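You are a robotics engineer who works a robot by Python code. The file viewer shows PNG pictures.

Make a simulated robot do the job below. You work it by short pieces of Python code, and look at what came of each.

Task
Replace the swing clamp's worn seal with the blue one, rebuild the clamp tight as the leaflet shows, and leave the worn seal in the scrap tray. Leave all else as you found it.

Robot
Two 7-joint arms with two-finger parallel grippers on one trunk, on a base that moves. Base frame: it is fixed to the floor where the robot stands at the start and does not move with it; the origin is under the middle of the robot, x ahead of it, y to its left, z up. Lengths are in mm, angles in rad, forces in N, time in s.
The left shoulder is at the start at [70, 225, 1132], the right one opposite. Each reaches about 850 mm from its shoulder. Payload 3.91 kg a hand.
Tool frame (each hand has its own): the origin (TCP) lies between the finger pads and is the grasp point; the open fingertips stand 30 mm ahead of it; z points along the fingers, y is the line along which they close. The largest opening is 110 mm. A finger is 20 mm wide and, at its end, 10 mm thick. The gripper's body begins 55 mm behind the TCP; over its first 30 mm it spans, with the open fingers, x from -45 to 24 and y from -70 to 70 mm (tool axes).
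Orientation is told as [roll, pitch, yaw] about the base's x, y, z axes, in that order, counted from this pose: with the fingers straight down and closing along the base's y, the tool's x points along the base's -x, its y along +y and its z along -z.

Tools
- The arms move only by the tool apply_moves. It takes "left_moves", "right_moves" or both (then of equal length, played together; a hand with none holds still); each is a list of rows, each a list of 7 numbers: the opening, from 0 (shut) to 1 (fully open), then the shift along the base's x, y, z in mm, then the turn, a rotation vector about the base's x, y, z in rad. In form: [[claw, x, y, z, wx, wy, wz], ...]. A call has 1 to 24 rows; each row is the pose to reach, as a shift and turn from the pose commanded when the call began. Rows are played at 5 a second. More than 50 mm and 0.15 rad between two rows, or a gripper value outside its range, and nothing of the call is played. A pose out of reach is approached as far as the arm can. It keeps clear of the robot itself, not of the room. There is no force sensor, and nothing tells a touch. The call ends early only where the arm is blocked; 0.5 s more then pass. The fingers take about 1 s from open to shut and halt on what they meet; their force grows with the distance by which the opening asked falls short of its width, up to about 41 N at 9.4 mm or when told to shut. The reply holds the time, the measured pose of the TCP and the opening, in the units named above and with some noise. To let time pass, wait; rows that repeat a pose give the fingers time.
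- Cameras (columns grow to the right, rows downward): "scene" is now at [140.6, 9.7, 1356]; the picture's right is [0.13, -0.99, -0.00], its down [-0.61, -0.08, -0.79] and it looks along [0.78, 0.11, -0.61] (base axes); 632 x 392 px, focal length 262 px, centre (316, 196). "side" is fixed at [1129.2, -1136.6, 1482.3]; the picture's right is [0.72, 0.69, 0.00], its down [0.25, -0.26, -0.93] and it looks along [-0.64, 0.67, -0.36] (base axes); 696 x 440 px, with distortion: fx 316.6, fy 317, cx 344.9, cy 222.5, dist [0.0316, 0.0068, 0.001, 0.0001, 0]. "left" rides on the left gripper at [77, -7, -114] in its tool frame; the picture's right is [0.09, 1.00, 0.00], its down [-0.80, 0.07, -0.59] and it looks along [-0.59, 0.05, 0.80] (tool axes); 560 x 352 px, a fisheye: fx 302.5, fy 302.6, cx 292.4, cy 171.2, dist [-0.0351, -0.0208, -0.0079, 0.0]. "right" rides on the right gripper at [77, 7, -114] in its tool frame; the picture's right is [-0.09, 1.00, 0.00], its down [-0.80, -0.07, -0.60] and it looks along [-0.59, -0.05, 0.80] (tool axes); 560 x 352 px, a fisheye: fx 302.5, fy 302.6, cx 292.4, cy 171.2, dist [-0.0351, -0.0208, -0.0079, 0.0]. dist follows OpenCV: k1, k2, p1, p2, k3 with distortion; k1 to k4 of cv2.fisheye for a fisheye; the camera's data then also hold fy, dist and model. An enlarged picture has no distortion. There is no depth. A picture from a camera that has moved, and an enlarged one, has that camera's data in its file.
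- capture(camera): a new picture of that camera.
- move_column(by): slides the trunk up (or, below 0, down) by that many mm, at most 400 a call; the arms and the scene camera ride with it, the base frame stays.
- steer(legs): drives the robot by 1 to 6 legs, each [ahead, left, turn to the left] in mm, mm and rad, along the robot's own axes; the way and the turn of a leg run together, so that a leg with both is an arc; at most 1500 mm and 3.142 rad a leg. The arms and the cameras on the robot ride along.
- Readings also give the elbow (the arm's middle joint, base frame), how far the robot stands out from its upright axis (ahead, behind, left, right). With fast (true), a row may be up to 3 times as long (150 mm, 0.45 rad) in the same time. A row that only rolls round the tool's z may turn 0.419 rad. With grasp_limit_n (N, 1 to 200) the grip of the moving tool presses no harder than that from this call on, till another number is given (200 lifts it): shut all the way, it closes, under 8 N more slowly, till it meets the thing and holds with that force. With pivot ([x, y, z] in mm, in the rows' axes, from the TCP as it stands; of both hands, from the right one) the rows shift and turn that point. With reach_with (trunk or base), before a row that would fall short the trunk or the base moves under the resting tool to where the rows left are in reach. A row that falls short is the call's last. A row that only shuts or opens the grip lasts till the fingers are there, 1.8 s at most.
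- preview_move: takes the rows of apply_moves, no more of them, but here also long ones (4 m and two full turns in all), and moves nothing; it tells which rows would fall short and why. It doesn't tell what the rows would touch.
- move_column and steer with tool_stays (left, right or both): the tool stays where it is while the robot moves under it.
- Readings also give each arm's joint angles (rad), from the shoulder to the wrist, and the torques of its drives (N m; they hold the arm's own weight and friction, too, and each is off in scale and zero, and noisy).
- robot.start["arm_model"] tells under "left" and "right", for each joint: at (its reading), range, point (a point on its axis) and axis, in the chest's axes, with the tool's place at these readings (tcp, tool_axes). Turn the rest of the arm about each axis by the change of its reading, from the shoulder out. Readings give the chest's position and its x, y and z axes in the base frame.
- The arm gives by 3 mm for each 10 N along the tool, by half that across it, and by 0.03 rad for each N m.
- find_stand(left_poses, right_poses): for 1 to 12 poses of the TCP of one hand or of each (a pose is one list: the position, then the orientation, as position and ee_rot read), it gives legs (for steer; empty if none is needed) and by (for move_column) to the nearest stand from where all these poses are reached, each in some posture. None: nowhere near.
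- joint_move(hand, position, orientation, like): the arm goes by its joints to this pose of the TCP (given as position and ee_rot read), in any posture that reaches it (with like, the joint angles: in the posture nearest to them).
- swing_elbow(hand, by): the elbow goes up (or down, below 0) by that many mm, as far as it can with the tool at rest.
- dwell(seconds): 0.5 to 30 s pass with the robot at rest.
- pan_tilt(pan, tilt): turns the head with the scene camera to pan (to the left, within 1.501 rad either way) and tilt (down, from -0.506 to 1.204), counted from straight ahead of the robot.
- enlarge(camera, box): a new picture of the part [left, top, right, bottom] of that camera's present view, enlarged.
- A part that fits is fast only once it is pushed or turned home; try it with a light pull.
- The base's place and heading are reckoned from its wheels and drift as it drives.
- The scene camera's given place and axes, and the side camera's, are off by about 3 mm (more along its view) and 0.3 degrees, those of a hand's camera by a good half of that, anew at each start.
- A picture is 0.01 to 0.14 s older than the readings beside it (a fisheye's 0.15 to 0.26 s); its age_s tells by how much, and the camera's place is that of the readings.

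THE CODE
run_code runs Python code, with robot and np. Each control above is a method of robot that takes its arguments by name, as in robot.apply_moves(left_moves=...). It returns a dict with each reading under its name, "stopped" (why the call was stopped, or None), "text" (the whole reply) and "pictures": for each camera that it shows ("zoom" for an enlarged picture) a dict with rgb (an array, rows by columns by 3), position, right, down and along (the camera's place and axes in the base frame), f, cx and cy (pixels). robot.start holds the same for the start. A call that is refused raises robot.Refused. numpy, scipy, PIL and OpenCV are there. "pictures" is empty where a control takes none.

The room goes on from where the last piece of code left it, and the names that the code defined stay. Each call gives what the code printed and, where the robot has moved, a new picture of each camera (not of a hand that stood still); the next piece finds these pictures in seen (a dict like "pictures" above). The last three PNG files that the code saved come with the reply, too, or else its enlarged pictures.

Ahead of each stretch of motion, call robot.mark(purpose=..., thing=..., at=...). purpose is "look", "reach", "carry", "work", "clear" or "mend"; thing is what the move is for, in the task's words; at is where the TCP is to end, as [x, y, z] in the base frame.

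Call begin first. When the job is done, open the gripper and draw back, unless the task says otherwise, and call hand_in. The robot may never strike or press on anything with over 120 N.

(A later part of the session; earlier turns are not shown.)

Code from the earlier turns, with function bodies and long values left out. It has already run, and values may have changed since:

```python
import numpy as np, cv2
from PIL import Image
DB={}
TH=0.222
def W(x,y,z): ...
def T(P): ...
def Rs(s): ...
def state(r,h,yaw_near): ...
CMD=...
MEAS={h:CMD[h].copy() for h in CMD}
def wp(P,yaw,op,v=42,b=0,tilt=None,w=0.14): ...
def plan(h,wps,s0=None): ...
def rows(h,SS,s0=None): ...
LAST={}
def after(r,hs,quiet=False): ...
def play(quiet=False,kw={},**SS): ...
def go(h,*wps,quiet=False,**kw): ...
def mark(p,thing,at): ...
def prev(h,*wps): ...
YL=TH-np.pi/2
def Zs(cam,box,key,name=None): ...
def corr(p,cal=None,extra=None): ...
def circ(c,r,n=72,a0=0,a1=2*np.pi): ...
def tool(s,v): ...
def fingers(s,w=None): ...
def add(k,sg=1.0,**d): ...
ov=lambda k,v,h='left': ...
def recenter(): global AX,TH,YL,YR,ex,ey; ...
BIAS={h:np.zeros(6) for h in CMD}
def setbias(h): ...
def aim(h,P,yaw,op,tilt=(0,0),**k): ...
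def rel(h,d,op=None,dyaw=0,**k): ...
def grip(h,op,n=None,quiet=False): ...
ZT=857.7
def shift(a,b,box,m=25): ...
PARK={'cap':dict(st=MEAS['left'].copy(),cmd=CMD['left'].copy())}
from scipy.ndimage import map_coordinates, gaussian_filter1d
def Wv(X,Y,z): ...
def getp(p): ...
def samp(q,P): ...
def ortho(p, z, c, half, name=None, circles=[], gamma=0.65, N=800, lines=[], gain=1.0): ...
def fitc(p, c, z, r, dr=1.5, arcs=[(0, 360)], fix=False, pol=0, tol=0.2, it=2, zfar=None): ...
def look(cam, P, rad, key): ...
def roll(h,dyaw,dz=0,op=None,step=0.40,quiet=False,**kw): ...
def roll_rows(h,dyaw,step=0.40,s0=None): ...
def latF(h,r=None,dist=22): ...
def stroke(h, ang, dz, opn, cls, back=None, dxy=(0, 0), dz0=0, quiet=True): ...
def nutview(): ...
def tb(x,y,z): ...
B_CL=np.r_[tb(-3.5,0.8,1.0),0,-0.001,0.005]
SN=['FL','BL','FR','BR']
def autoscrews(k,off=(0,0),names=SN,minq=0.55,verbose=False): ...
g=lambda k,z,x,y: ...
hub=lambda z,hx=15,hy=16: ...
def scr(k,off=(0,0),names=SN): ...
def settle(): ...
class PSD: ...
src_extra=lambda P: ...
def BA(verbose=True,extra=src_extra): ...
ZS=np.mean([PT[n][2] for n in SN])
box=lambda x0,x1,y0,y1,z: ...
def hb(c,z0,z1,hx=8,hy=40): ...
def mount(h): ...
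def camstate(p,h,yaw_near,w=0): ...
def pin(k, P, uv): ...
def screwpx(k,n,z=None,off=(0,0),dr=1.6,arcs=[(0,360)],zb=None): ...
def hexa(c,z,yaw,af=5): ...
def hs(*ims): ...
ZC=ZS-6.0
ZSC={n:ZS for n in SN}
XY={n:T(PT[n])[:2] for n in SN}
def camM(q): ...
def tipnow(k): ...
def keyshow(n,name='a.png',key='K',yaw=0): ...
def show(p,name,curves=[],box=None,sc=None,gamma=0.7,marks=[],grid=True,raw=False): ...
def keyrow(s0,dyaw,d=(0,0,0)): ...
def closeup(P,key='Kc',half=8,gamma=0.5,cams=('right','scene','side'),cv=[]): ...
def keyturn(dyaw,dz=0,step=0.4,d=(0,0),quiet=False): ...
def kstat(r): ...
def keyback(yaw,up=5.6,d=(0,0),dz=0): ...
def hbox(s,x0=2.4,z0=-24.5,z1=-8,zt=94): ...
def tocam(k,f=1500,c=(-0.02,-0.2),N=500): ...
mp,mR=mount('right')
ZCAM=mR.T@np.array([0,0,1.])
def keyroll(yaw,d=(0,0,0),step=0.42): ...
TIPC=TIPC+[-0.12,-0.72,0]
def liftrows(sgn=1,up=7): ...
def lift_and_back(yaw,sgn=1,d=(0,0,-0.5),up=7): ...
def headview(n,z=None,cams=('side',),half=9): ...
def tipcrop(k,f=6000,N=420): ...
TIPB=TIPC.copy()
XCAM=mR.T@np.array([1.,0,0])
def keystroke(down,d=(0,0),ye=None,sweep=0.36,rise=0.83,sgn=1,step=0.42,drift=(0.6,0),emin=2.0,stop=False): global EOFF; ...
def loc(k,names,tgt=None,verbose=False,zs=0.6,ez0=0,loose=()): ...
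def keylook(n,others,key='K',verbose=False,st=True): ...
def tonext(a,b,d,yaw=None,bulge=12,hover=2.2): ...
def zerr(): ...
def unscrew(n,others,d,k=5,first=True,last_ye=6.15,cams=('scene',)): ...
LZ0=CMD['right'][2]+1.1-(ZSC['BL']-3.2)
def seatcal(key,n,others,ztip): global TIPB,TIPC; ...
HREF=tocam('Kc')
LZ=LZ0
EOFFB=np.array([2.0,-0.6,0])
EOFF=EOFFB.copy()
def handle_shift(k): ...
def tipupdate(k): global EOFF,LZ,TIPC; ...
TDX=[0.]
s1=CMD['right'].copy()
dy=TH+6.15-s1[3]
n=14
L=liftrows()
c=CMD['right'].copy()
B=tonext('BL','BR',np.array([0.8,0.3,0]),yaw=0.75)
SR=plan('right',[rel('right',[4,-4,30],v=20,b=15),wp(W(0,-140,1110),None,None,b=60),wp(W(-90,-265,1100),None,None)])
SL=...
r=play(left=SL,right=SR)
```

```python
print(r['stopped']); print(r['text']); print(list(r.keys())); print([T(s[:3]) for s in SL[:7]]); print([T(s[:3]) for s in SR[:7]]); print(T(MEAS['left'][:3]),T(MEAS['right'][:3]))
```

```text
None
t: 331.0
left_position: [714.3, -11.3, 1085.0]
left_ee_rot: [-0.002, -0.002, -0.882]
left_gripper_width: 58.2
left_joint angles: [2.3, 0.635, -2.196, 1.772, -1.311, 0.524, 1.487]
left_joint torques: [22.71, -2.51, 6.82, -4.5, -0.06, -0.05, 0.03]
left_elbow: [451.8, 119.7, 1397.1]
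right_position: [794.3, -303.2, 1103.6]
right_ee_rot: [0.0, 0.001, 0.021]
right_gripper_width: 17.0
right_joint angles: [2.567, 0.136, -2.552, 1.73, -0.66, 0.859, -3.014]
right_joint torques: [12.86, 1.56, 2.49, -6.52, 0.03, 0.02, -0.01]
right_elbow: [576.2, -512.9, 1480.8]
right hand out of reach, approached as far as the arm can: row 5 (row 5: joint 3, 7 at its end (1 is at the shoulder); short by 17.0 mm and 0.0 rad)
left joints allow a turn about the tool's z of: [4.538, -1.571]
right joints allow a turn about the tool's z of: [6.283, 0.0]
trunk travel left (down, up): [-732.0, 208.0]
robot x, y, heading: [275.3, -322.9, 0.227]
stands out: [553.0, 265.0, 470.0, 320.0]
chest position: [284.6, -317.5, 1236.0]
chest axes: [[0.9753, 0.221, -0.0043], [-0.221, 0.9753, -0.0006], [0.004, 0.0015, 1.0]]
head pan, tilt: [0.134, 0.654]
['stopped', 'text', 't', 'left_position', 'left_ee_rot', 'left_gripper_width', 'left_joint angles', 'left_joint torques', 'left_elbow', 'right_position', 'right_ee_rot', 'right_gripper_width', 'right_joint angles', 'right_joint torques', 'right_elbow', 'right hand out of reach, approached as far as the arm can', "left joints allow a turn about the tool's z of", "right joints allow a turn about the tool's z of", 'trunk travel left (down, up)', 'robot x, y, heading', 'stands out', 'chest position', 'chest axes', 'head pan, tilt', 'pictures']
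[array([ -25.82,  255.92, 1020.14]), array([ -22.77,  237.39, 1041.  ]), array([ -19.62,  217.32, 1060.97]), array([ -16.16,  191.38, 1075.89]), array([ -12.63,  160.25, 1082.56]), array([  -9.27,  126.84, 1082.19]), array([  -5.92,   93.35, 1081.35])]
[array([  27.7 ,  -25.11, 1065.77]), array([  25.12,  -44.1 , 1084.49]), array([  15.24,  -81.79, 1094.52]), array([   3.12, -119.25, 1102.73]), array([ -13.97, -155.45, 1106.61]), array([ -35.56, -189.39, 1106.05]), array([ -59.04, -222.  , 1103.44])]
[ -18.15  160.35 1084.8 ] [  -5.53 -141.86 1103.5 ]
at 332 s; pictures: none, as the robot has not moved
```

```python
CMD['left']=SL[4].copy(); CMD['right']=SR[4].copy(); CMD['right'][:3]=MEAS['right'][:3]-tb(0.3,0,0.3)
import re
def play(quiet=False,kw={},**SS):
    N=max(len(s) for s in SS.values())
    SS={h:np.vstack([s]+[s[-1:]]*(N-len(s))) for h,s in SS.items()}
    k=int(np.ceil(N/24))
    for idx in np.array_split(np.arange(N),k):
        r=robot.apply_moves(**{h+'_moves':rows(h,s[idx]) for h,s in SS.items()},**kw)
        for h,s in SS.items(): CMD[h]=s[idx[-1]].copy()
        short=[l for l in r['text'].split('\n') if 'out of reach' in l or 'blocked' in l or 'short by' in l]
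        after(r,SS.keys(),quiet or idx[-1]<N-1)
        if short or r['stopped']:
            print('EARLY END',short,r['stopped']); LAST['SS']={h:s[idx] for h,s in SS.items()}
            raise RuntimeError('move ended early; CMD must be resynchronised')
    return r
SR=plan('right',[wp(W(-90,-265,1100),TH+5.3,None,w=0.13)])
SL=plan('left',[aim('left',W(0,0,1080),YL,58,b=25,v=30),aim('left',W(0,0,1012),YL,58,v=22)])
print(robot.preview_move(right_moves=rows('right',SR))['text'],[round(float(np.linalg.norm((SL[i]-SR[min(i,len(SR)-1)])[:2]))) for i in range(len(SL))])
r=play(left=SL,right=SR); settle()
look('left',W(0,0,960),55,'Lb'); print(loc('Lb',['FL','BL','FR','BR'],verbose=True,zs=0.8,loose=SN),DB['Lb']['E'])
def hstate(k):
    # tool pose that belongs to picture k, with its correction
    p=DB[k]; h=p['cam']; s=camstate(p,h,p['st'][3],p['st'][6]); s[:3]-=Rs(s)@COFF[h]
    if 'E' in p: s[:3]+=p['E'][:3]; s[3]+=p['E'][5]
    return s
COFF={'left':np.array([0.4,-0.5,-0.3]),'right':np.array([0,-1.0,-1.0])}
ortho('Lb',971.5,(0,0),40,'a.png',[(0,0,21),(0,0,10,979)],lines=fingers(hstate('Lb')))
look('side',W(0,0,970),40,'Db'); show('Db','b.png',[circ(W(0,0,z),rr) for z,rr in[(971.5,21),(965,21),(957.5,16),(956.5,17)]]+fingers(hstate('Lb'))); print(T(hstate('Lb')[:3]))
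```

```text
every row is in reach [297, 288, 280, 272, 266, 267, 280, 280, 280]
left t 334.5 T [   0.34    0.64 1014.4 ] yawT -1.569 tilt [-0.001 -0.003] w 58.2 | err [-3.16  1.45  3.4 ] [ 0.002 -0.002  0.002] q [ 2.09  0.2  -2.15  1.57 -1.1   0.5   1.35]
right t 334.5 T [ -92.78 -263.   1099.2 ] yawT 5.295 tilt [ 0.001 -0.001] w 17.0 | err [-2.78  2.   -0.8 ] [-0.005 -0.     0.   ] q [ 2.64  0.71 -2.43  2.1  -1.15  0.61 -2.55]
FL [-24.279  24.823   4.83    0.875]
BL [23.813 25.044  4.83   0.933]
FR [-24.27  -22.942   4.83    0.892]
BR [ 24.053 -23.219   4.83    0.6  ]
4 [ 0.426 -0.849  0.063 -0.    -0.    -0.001]
[   0.89   -0.7  1013.35]
at 335 s; pictures: scene, right, left, side, a.png, b.png
```

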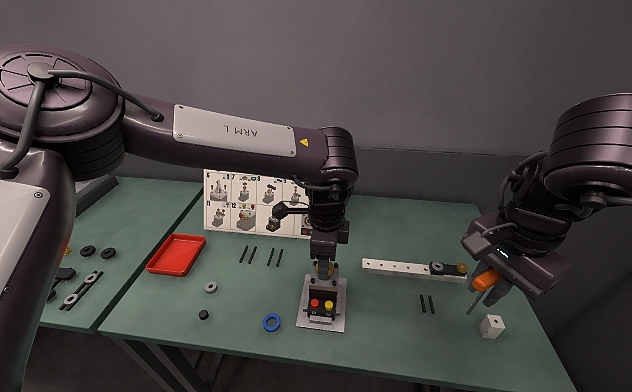

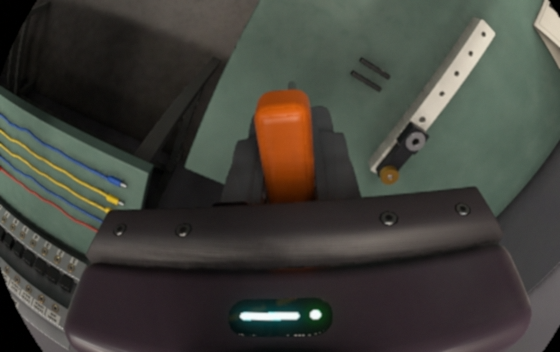

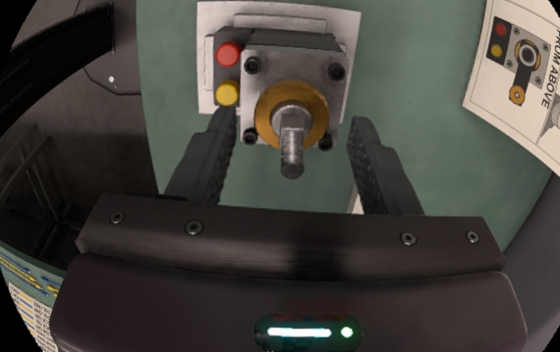

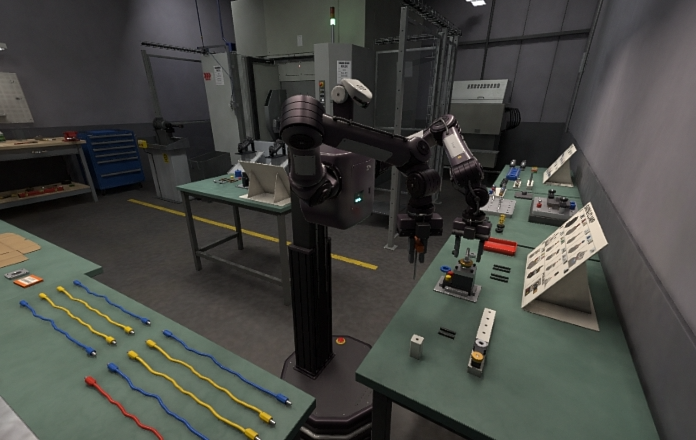

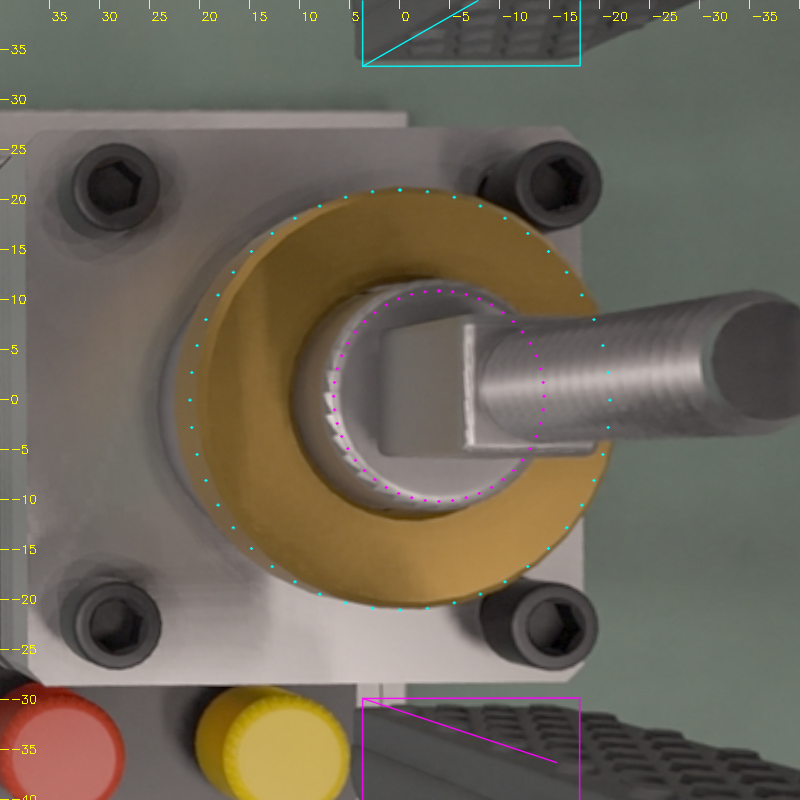

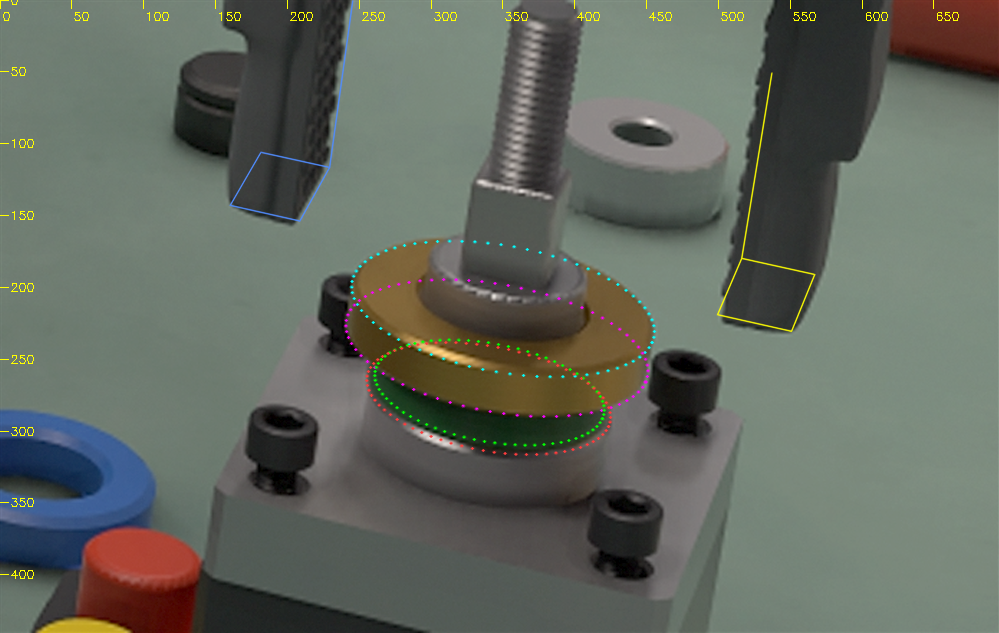

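```python
r=go('left',rel('left',[-0.7,0,-16.8],op=54,v=12))
grip('left',30,200); RINGG=dict(cmd=CMD['left'].copy(),st=MEAS['left'].copy())
B_PK=np.r_[tb(-3.2,3.2,3.8),0,-0.002,0.003]
P=W(-10,222,ZT+31.2); mark('carry','brass ring of the swing clamp',P)
a=rel('left',[0,0,18],v=8); b=rel('left',[0,0,80],v=25,b=14); BIAS['left']=B_PK.copy()
r=go('left',a,b,aim('left',W(-8,160,1070),YL,30,b=60),aim('left',P+[0,0,45],YL,30,b=30),aim('left',P+[0,0,4],YL,30,v=25),aim('left',P-[0,0,0.6],YL,30,v=4))
PARK['brass']=dict(st=MEAS['left'].copy(),cmd=CMD['left'].copy()); print(r['left_joint torques'])
look('side',W(0,0,965),40,'Dg'); show('Dg','b.png',[circ(W(0,0,z),rr) for z,rr in[(965,16),(957.5,16),(957,17)]])
look('scene',W(0,0,965),40,'Sg'); show('Sg','c.png',[circ(W(0,0,z),rr) for z,rr in[(965,16),(957.5,16),(957,17)]]);
```

```text
left t 336.2 T [ -0.26   0.68 996.3 ] yawT -1.568 tilt [ 0.001 -0.001] w 68.0 | err [-3.06  1.48  2.1 ] [0.003 0.    0.004] q [ 2.05  0.19 -2.15  1.56 -1.09  0.47  1.35]
left t 337.1 T [ -0.02   0.42 995.9 ] yawT -1.568 tilt [0.001 0.   ] w 40.9 | err [-2.82  1.22  1.7 ] [ 0.003 -0.     0.005] q [ 2.05  0.19 -2.16  1.56 -1.09  0.47  1.35]
left t 340.5 T [-10.52 220.77 890.2 ] yawT -1.570 tilt [-0.001 -0.   ] w 40.9 | err [-3.72  1.97  5.7 ] [ 0.001 -0.003  0.003] q [ 1.79  0.78 -2.17  1.63 -1.12  0.13  0.84]
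[18.99, -2.7, 5.05, -1.93, 0.97, -0.53, 0.11]
at 340 s; pictures: scene, left, side, b.png, c.png
```

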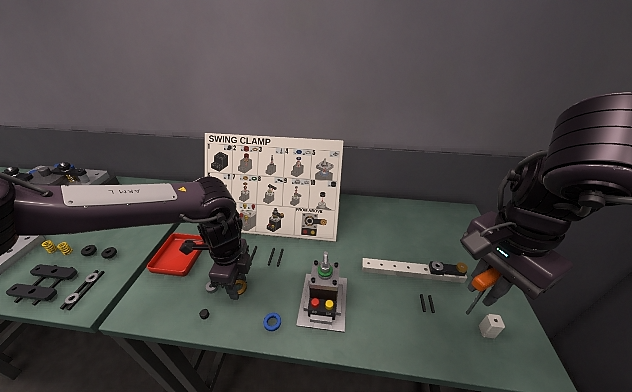

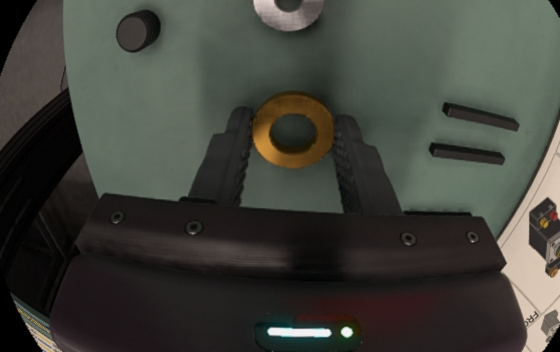

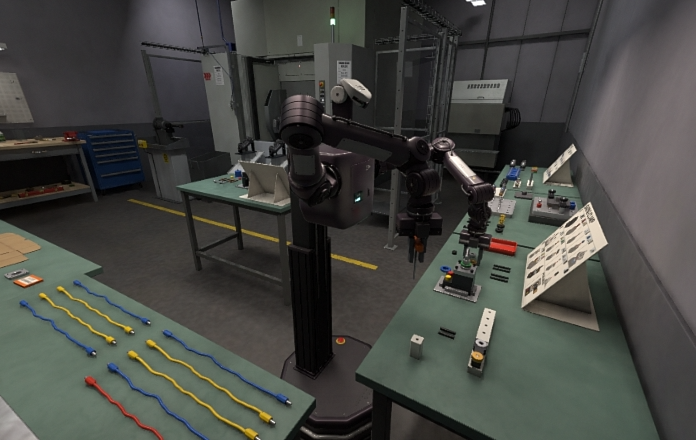

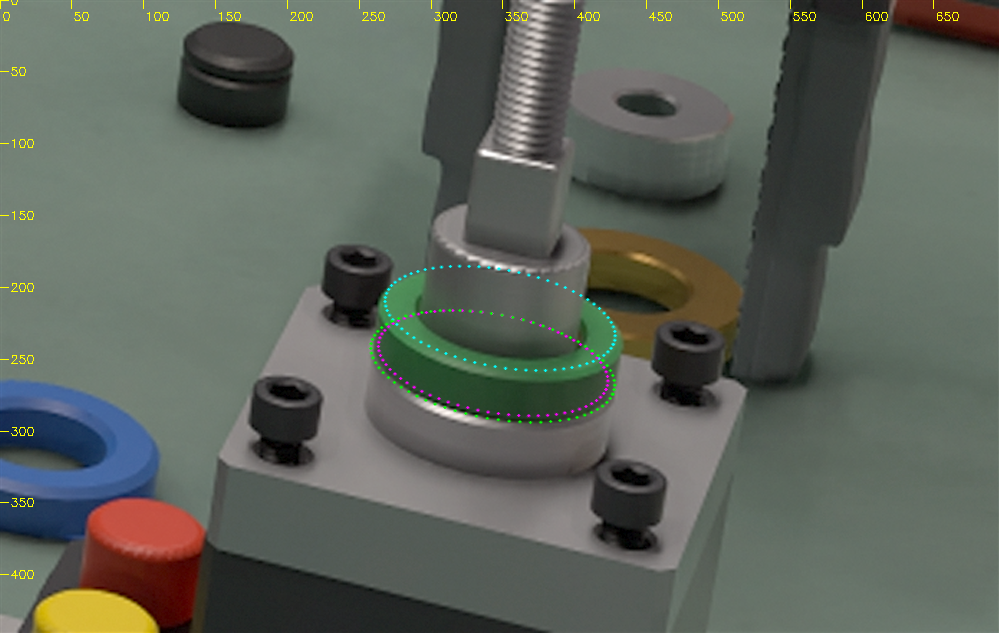

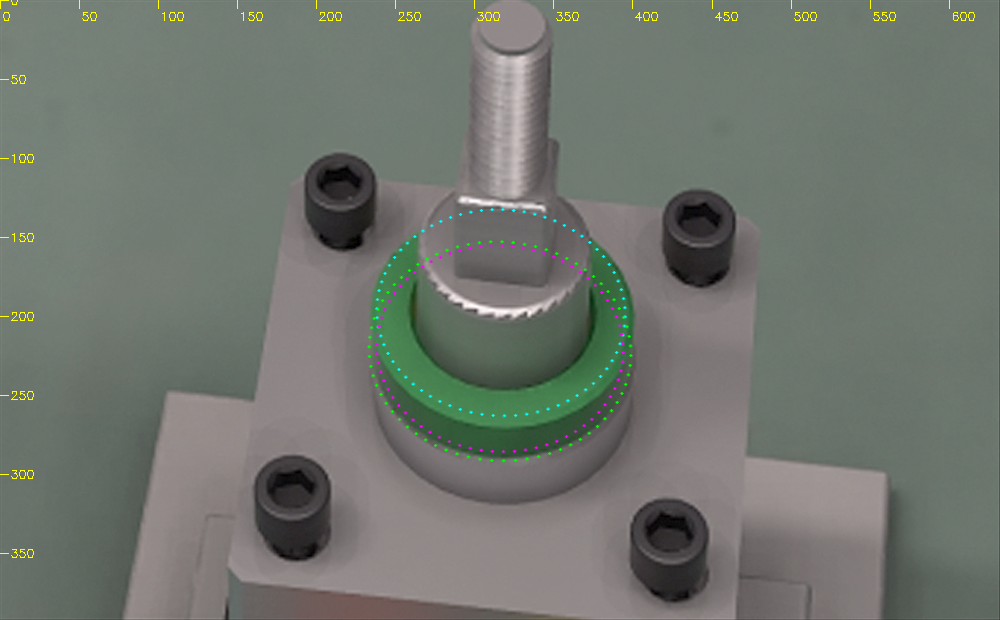

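```python
_plan=plan
def plan(h,wps,s0=None):
    S=_plan(h,wps,s0); prevo=(CMD[h] if s0 is None else s0)[6]
    # no opening steps under 3 mm: they would go by way of a wider one
    o=S[:,6].copy(); i=0
    while i<len(o):
        if abs(o[i]-prevo)>1e-6:
            sg=np.sign(o[i]-prevo); j=i
            while j+1<len(o) and (o[j+1]-o[j])*sg>1e-6: j+=1
            mid=(i+j)//2; S[i:mid,6]=prevo; S[mid:j+1,6]=o[j]; prevo=o[j]; i=j+1
        else: i+=1
    return S
mark('clear','brass ring of the swing clamp',W(-10,222,930))
grip('left',52,quiet=True)
mark('reach','green ring of the swing clamp',W(0,0,988.5))
B_CL=np.r_[tb(-3.0,0.8,2.0),0.001,-0.001,0.004]
a=rel('left',[0,0,40],v=22,b=15); BIAS['left']=B_CL.copy()
r=go('left',a,aim('left',W(-5,150,1075),YL,52,b=60),aim('left',W(0,0,1078),YL,52,b=22,v=36),aim('left',W(0,-0.5,1003),YL,52,v=24)); settle()
look('left',W(0,0,960),55,'Lg'); print(loc('Lg',['FL','BL','FR','BR'],zs=0.8,loose=SN),DB['Lg']['E']); print(T(hstate('Lg')[:3]),fitc('Lg',(0,-0.5),964.5,17,dr=1.5,zfar=957.5))
look('side',W(0,0,970),40,'Db'); show('Db','b.png',[circ(W(0,0,z),rr) for z,rr in[(964.5,17),(957.2,17)]]+fingers(hstate('Lg')));
```

```text
left t 344.5 T [  -1.32    2.77 1004.7 ] yawT -1.570 tilt [0.001 0.   ] w 51.6 | err [-4.32  4.07  3.7 ] [ 0.002 -0.     0.004] q [ 2.03  0.22 -2.1   1.56 -1.16  0.45  1.32]
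4 [-0.281 -0.572 -0.441  0.     0.    -0.   ]
[  -0.45    1.39 1003.78] [ 0.377 -0.124 16.977  0.767]
at 345 s; pictures: scene, left, side, b.png
```

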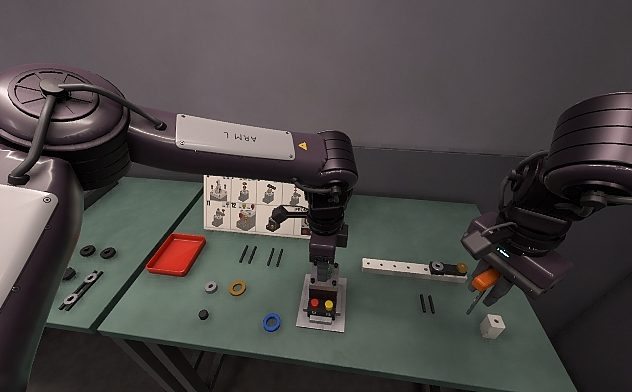

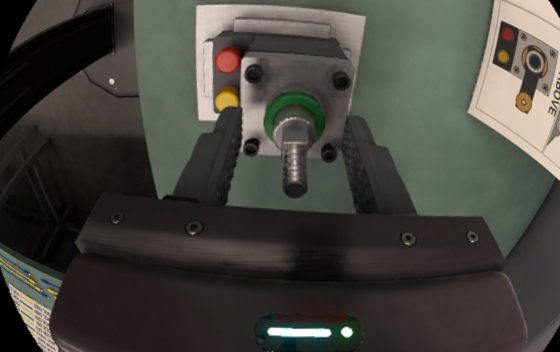

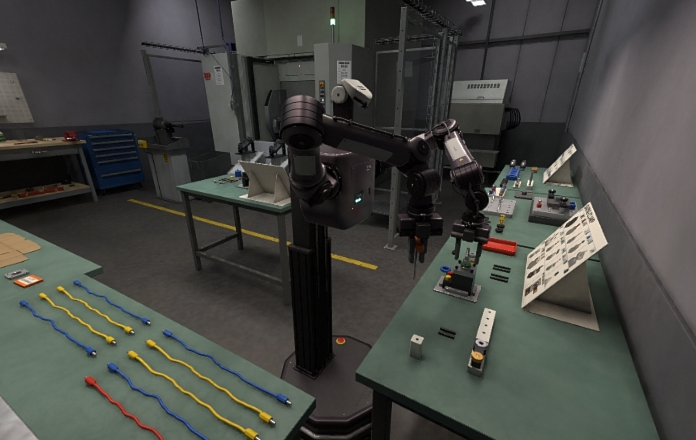

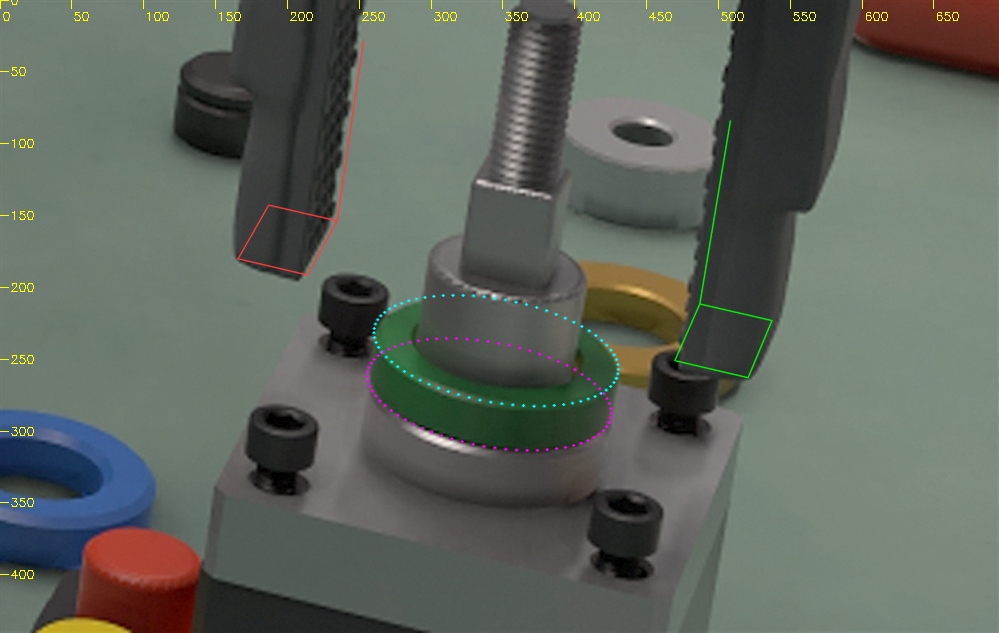

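```python
r=go('left',rel('left',[0.7,-1.5,-14.5],op=46,v=10))
grip('left',22,200); GRG=dict(cmd=CMD['left'].copy(),st=MEAS['left'].copy())
P=W(-88,195,ZT+1+31.7); mark('carry','green ring of the swing clamp',P)
r=go('left',rel('left',[0,0,9],v=5)); print(r['left_joint torques'])
look('side',W(0,0,965),40,'Db'); show('Db','b.png',[box(-31,31,-31,31,ZC),circ(W(0,0,957.2),17)]);
```

```text
left t 346.0 T [  0.46  -0.2  988.7 ] yawT -1.570 tilt [0.001 0.003] w 45.9 | err [-3.24  2.6   2.2 ] [0.002 0.    0.007] q [ 2.    0.21 -2.11  1.54 -1.14  0.43  1.32]
left t 347.0 T [  0.19  -0.04 988.7 ] yawT -1.571 tilt [0.001 0.005] w 33.6 | err [-3.51  2.76  2.2 ] [ 0.001 -0.     0.009] q [ 1.99  0.2  -2.11  1.54 -1.14  0.43  1.32]
left t 347.8 T [  1.89   0.7  994.7 ] yawT -1.569 tilt [-0.002 -0.001] w 33.6 | err [-1.81  3.5  -0.8 ] [ 0.003 -0.003  0.004] q [ 2.01  0.21 -2.1   1.54 -1.15  0.43  1.32]
[29.8, 0.35, 7.98, -4.5, 0.77, -0.5, 0.13]
at 348 s; pictures: scene, left, side, b.png
```

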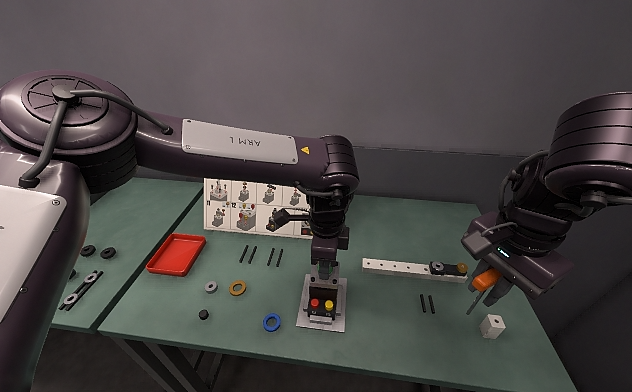

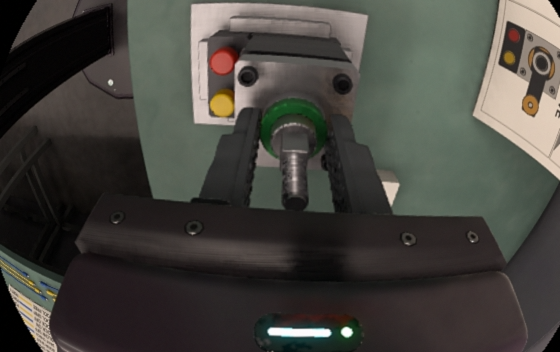

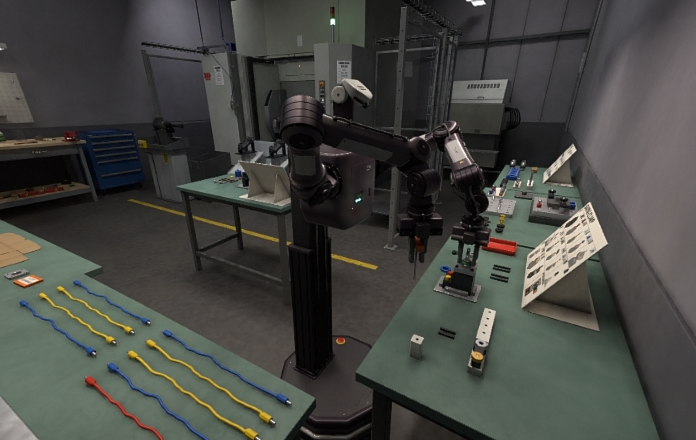

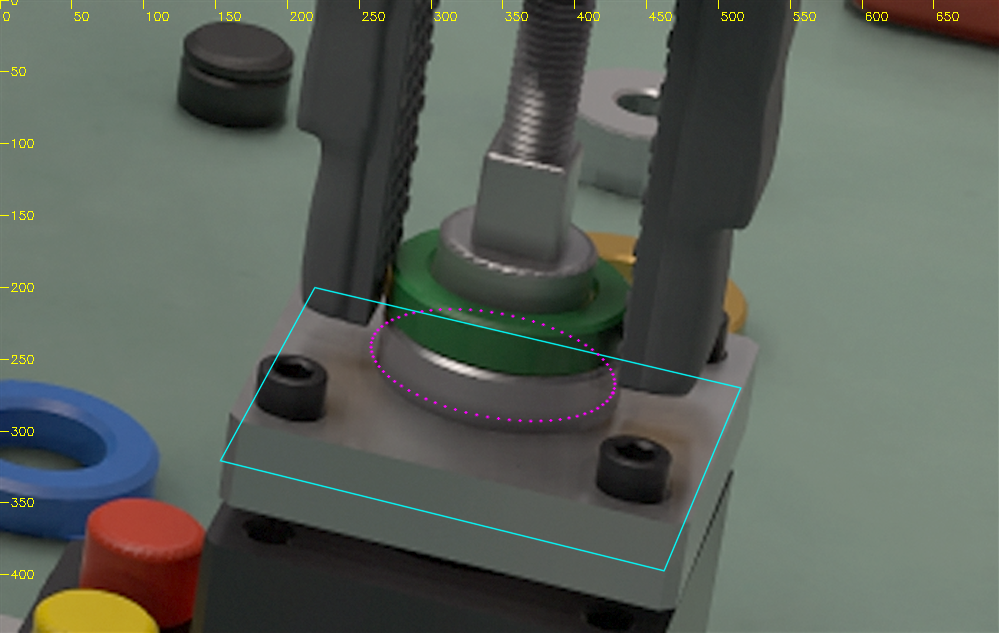

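```python
mark('mend','cover of the swing clamp',W(0,0,970.5))
r=go('left',rel('left',[-0.3,0,-9],v=5)); print(r['left_joint torques'])
grip('left',76,quiet=True)
r=go('left',rel('left',[0,0,-17.5],v=10)); settle()
look('left',W(0,0,955),60,'Lc'); print(loc('Lc',['FL','BL','FR','BR'],zs=0.8,loose=SN,verbose=True),DB['Lc']['E']); print(T(hstate('Lc')[:3]))
ortho('Lc',ZC,(0,0),50,'a.png',[(0,0,17,964.5)],lines=[box(-31,31,-31,31,ZC)]+fingers(hstate('Lc')))
look('side',W(0,0,985),60,'Db'); show('Db','b.png',[box(-31,31,-31,31,ZC),box(-31,31,-31,31,ZC-12),circ(W(0,0,964.5),17)]+fingers(hstate('Lc')));
```

```text
left t 348.4 T [  1.89   0.7  987.8 ] yawT -1.567 tilt [0.003 0.001] w 33.6 | err [-1.51  3.5   1.3 ] [0.005 0.002 0.005] q [ 1.99  0.2  -2.1   1.53 -1.14  0.42  1.32]
[27.74, -0.2, 7.96, -4.0, 1.91, -0.4, 0.15]
left t 350.3 T [  1.51  -1.88 969.1 ] yawT -1.571 tilt [ 0.002 -0.002] w 75.8 | err [-1.89  0.92  0.1 ] [0.001 0.001 0.003] q [ 1.95  0.2  -2.11  1.53 -1.12  0.39  1.32]
FL [-23.142  24.648   4.83    0.875]
BL [25.581 24.668  4.83   0.95 ]
FR [-22.985 -23.926   4.83    0.858]
BR [ 25.386 -23.82    4.83    0.767]
4 [-0.894 -1.262 -1.024 -0.     0.    -0.   ]
[  1.12  -3.46 968.26]
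at 351 s; pictures: scene, left, side, a.png, b.png
```

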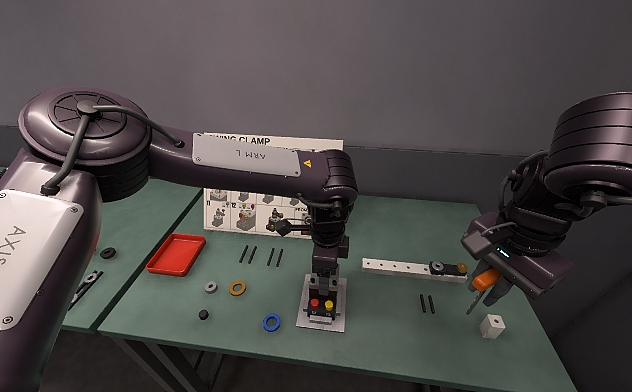

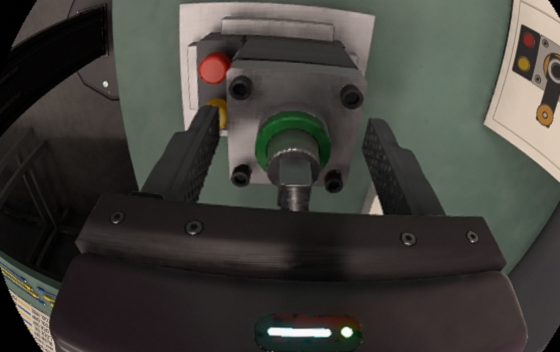

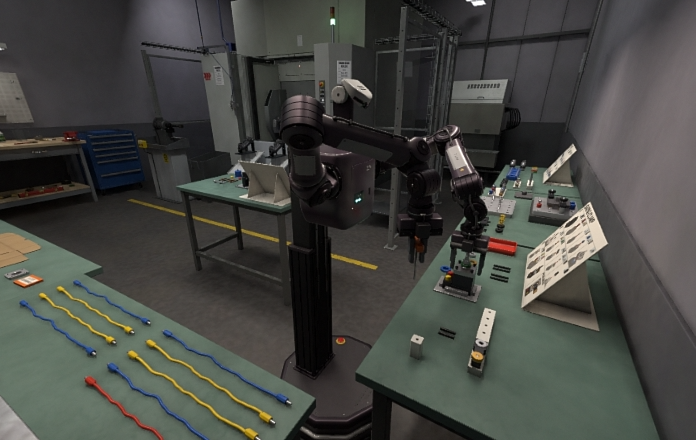

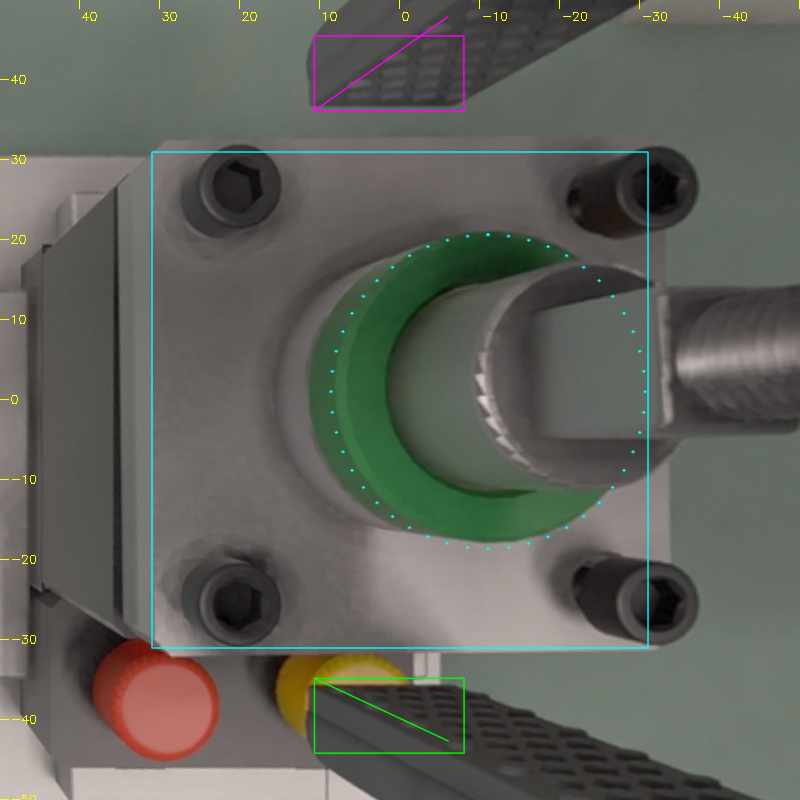

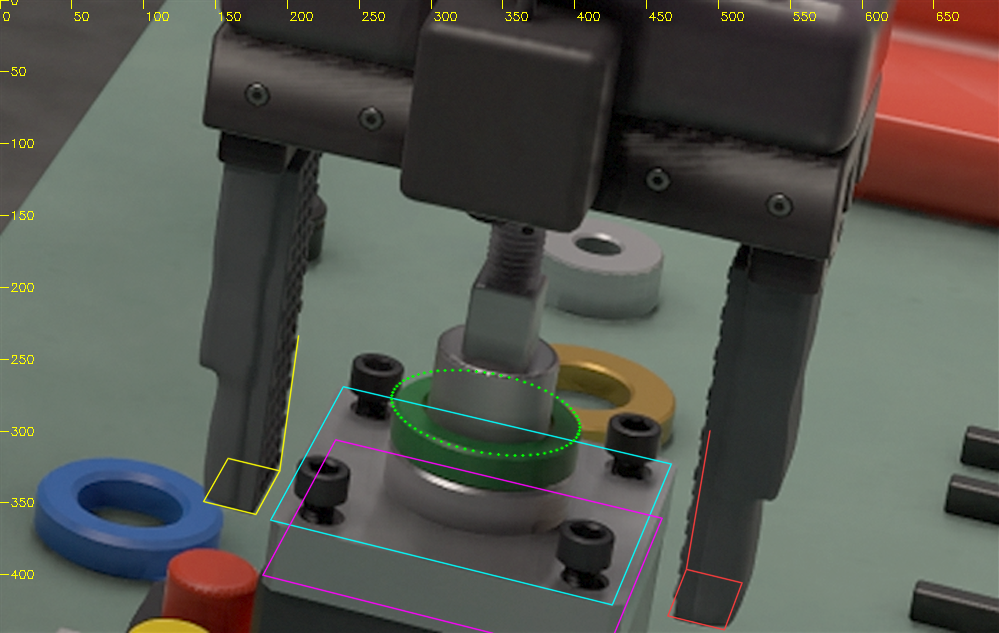

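```python
r=go('left',rel('left',[-0.5,2.4,0.8],v=4))
grip('left',50,200); print(latF('left'),LAST['r']['left_joint torques']); COVG=dict(cmd=CMD['left'].copy(),st=MEAS['left'].copy())
P=W(10,148,ZT+1+34.5); mark('carry','cover of the swing clamp',P)
r=go('left',rel('left',[0,0,24],v=7)); print(latF('left'),r['left_joint torques'])
look('side',W(0,0,955),50,'Db'); show('Db','b.png',[box(-32,32,-32,32,ZC-12)]);
```

```text
left t 351.3 T [  3.18  -0.42 970.3 ] yawT -1.573 tilt [ 0.001 -0.002] w 75.8 | err [ 0.28 -0.02  0.5 ] [-0.001  0.     0.002] q [ 1.95  0.2  -2.11  1.53 -1.12  0.39  1.31]
left t 352.1 T [  0.37   0.74 969.9 ] yawT -1.569 tilt [0.001 0.001] w 64.0 | err [-2.53  1.14  0.1 ] [ 0.003 -0.     0.005] q [ 1.95  0.2  -2.12  1.52 -1.13  0.39  1.31]
[ 3.8 -1.2] [28.58, 0.56, 6.91, -4.22, 0.58, -0.72, 0.09]
left t 353.4 T [  0.27  -0.57 995.3 ] yawT -1.567 tilt [ 0.001 -0.001] w 63.9 | err [-2.63 -0.17  1.5 ] [0.005 0.    0.003] q [ 2.    0.22 -2.09  1.54 -1.16  0.42  1.31]
[0.5 0.1] [30.14, -0.01, 7.84, -4.79, 0.0, -0.12, 0.07]
at 353 s; pictures: scene, left, side, b.png
```

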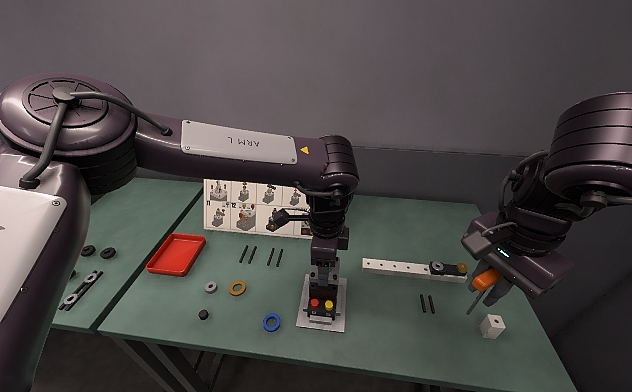

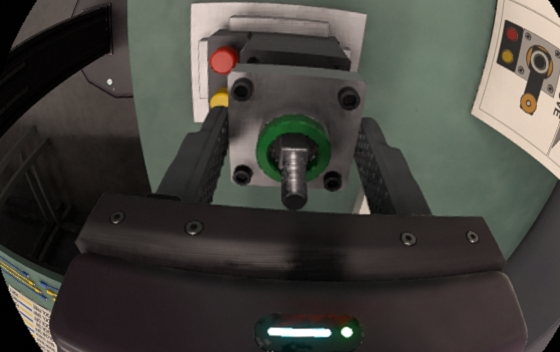

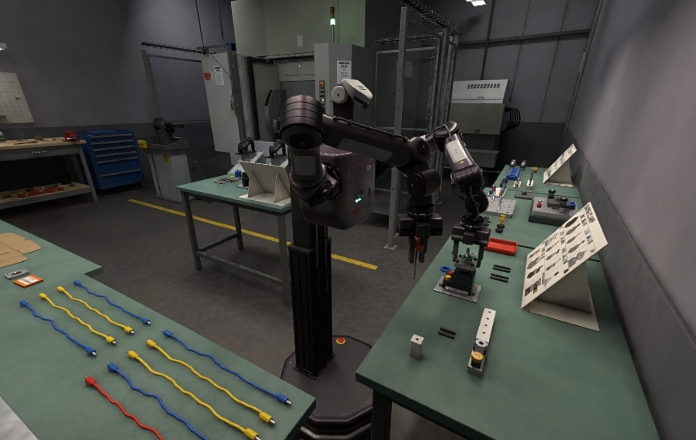

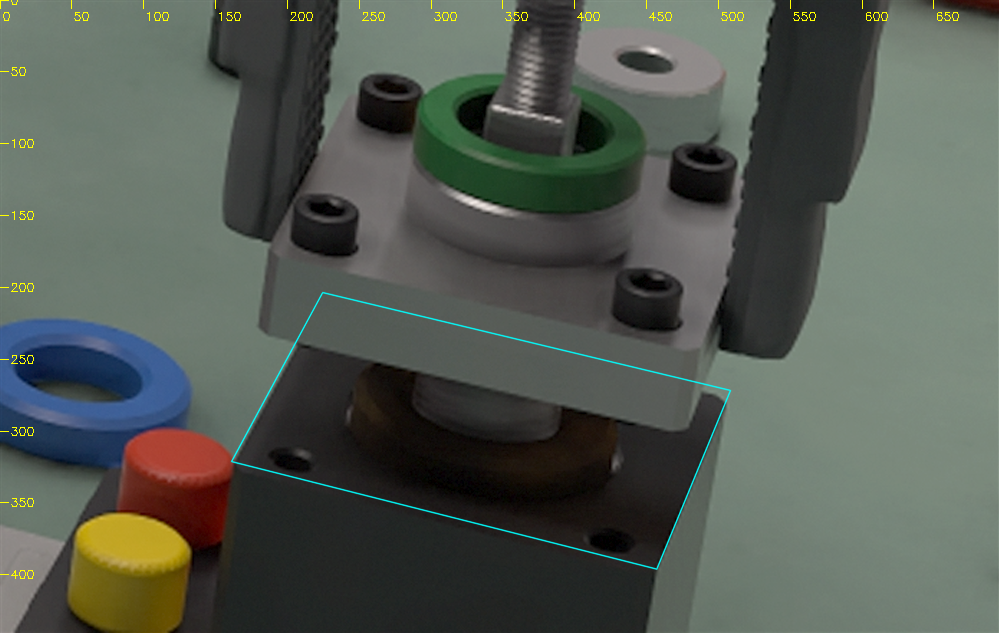

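```python
ZT=858.3; P=W(10,148,ZT+34.8)
a=rel('left',[0,0,86],v=22,b=10); BIAS['left']=np.r_[tb(-3.3,2.0,2.0),0,-0.002,0.003]
r=go('left',a,aim('left',W(8,125,1080),YL,50,b=45,v=34),aim('left',P+[0,0,50],YL,50,b=30,v=36),aim('left',P+[0,0,8],YL,50,v=25),aim('left',P-[0,0,0.6],YL,50,v=4))
PARK['cover']=dict(st=MEAS['left'].copy(),cmd=CMD['left'].copy()); print(r['left_joint torques'])
look('scene',W(10,148,870),55,'tmp'); show('tmp','a.png')
look('side',W(0,0,960),55,'Dw'); show('Dw','b.png',[circ(W(0,0,z),rr) for z,rr in[(941,19.5),(935,19.5)]]+[box(-32,32,-32,32,ZC-12)])
look('scene',W(0,0,955),48,'Sw'); show('Sw','c.png',[circ(W(0,0,z),rr) for z,rr in[(941,19.5),(935,19.5)]]+[box(-32,32,-32,32,ZC-12)]);
```

```text
left t 356.9 T [ 10.19 147.06 893.9 ] yawT -1.567 tilt [ 0.001 -0.001] w 63.9 | err [-3.11  1.06  3.4 ] [ 0.004 -0.001  0.002] q [ 1.8   0.56 -2.18  1.56 -1.09  0.19  1.  ]
[24.89, -2.01, 6.49, -2.01, 0.65, -0.13, 0.09]
at 357 s; pictures: scene, left, side, a.png, b.png, c.png
```

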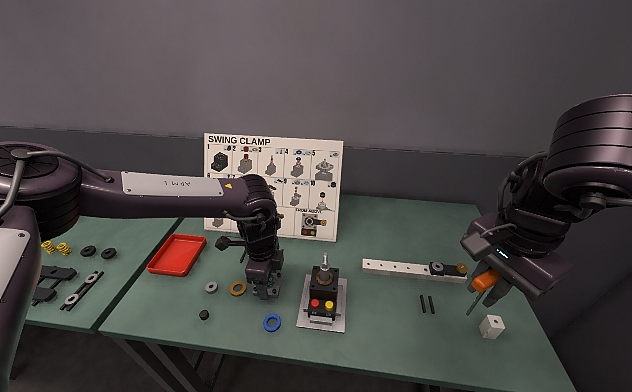

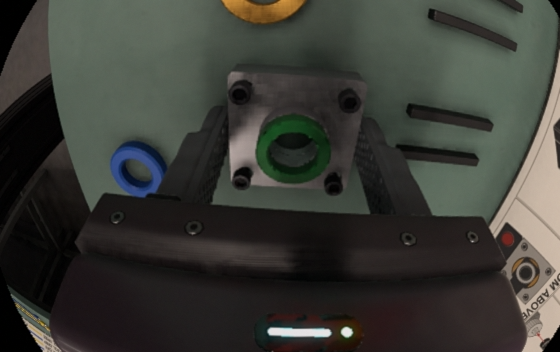

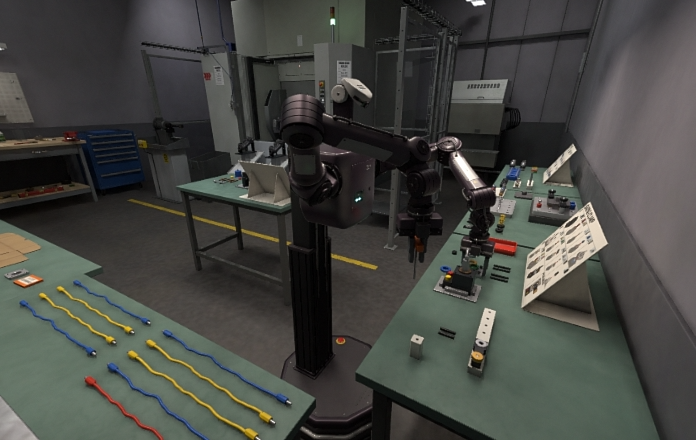

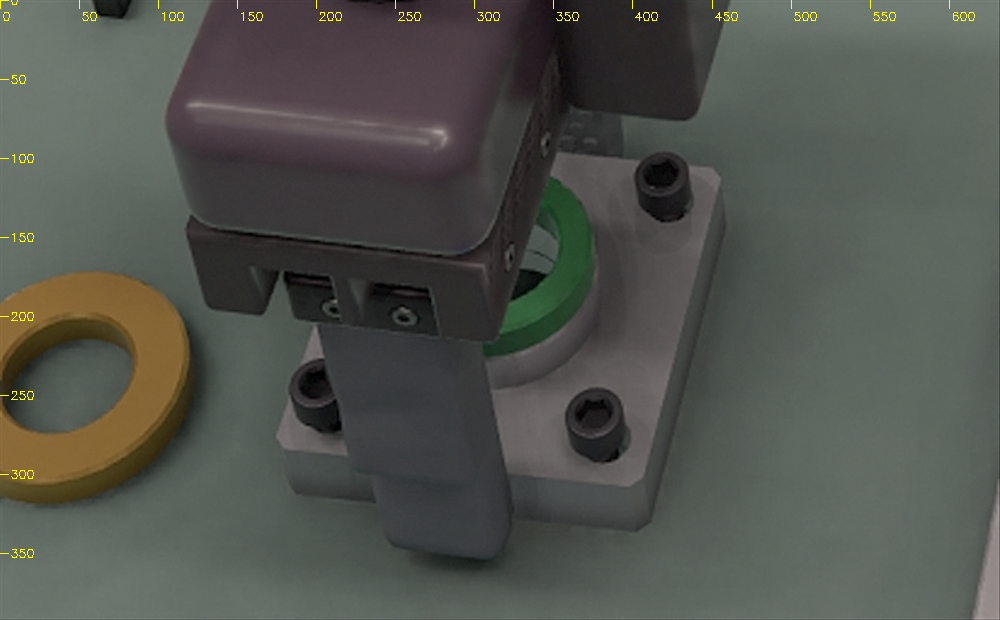

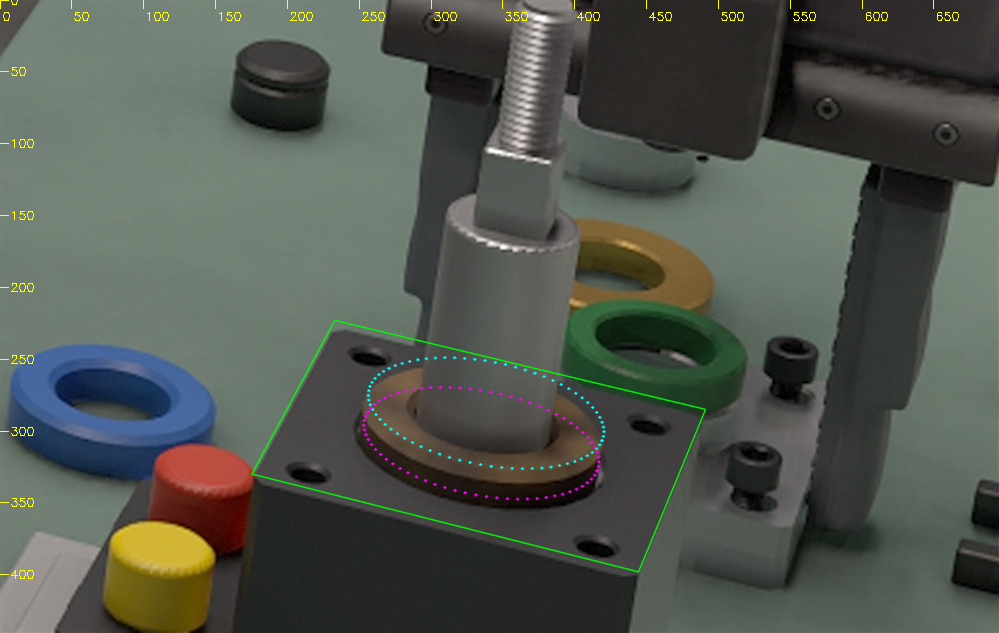

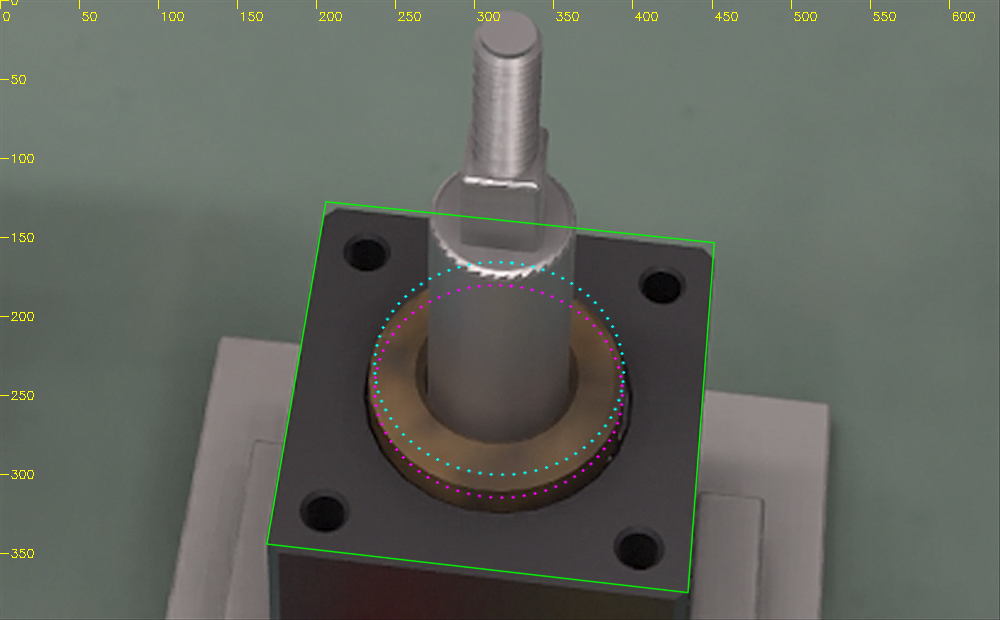

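```python
mark('clear','cover of the swing clamp',W(10,148,940))
grip('left',74,quiet=True)
mark('reach','worn seal',W(0,0,965.5))
B_CL=np.r_[tb(-2.8,1.0,1.2),0.002,0,0.004]
a=rel('left',[0,0,50],v=24,b=15); BIAS['left']=B_CL.copy()
r=go('left',a,aim('left',W(5,120,1075),YL,74,b=45),aim('left',W(0,0,1078),YL,52,b=22,v=36),aim('left',W(0,0,978),YL,52,v=26)); settle()
look('left',W(0,0,940),58,'Lw'); ZB=934.5
for n in SN: print(n,XY[n],fitc('Lw',XY[n],ZB,3.3,dr=1.8))
print('seal',fitc('Lw',(0,0),938.3,20,dr=2,arcs=[(-60,60),(120,240)]), fitc('Lw',(0,0),938.3,12,dr=1.5,arcs=[(20,160)]))
ortho('Lw',ZB,(0,0),40,'a.png',[(0,0,20,938.3)]+[(*XY[n],3) for n in SN],lines=[box(-32,32,-32,32,ZB)]+fingers(hstate('Lw')),gamma=0.5); print(T(hstate('Lw')[:3]))
look('side',W(0,0,945),40,'Db'); show('Db','b.png',[box(-32,32,-32,32,ZB),circ(W(0,0,938.3),20),circ(W(0,0,ZB),20)]+fingers(hstate('Lw')),gamma=0.55)
s=hstate('Lw'); look('scene',s[:3]+[0,0,50],75,'Sp'); show('Sp','c.png',[tool(s,[[24,k*70,-55],[-24,k*70,-55]]) for k in(1,-1)]+[tool(s,[[24,k*70,-85],[-24,k*70,-85]]) for k in(1,-1)]+fingers(s));
```

```text
left t 361.8 T [  0.21   0.06 975.  ] yawT -1.569 tilt [ 0.001 -0.001] w 51.7 | err [-2.59  1.06 -1.8 ] [0.004 0.001 0.003] q [ 1.96  0.21 -2.1   1.54 -1.14  0.39  1.31]
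FL [-23.98  23.99] [-22.137  24.236   3.846   0.767]
BL [24.04 24.04] [25.638 24.68   3.278  0.717]
FR [-24.05 -24.05] [-22.27  -23.919   3.791   0.992]
BR [ 23.99 -23.98] [ 25.623 -23.398   3.094   0.933]
seal [ 1.549  0.129 20.017  0.65 ] [ 1.647 -0.664 12.971  1.   ]
[  1.9   -1.73 976.07]
at 362 s; pictures: scene, left, side, a.png, b.png, c.png
```

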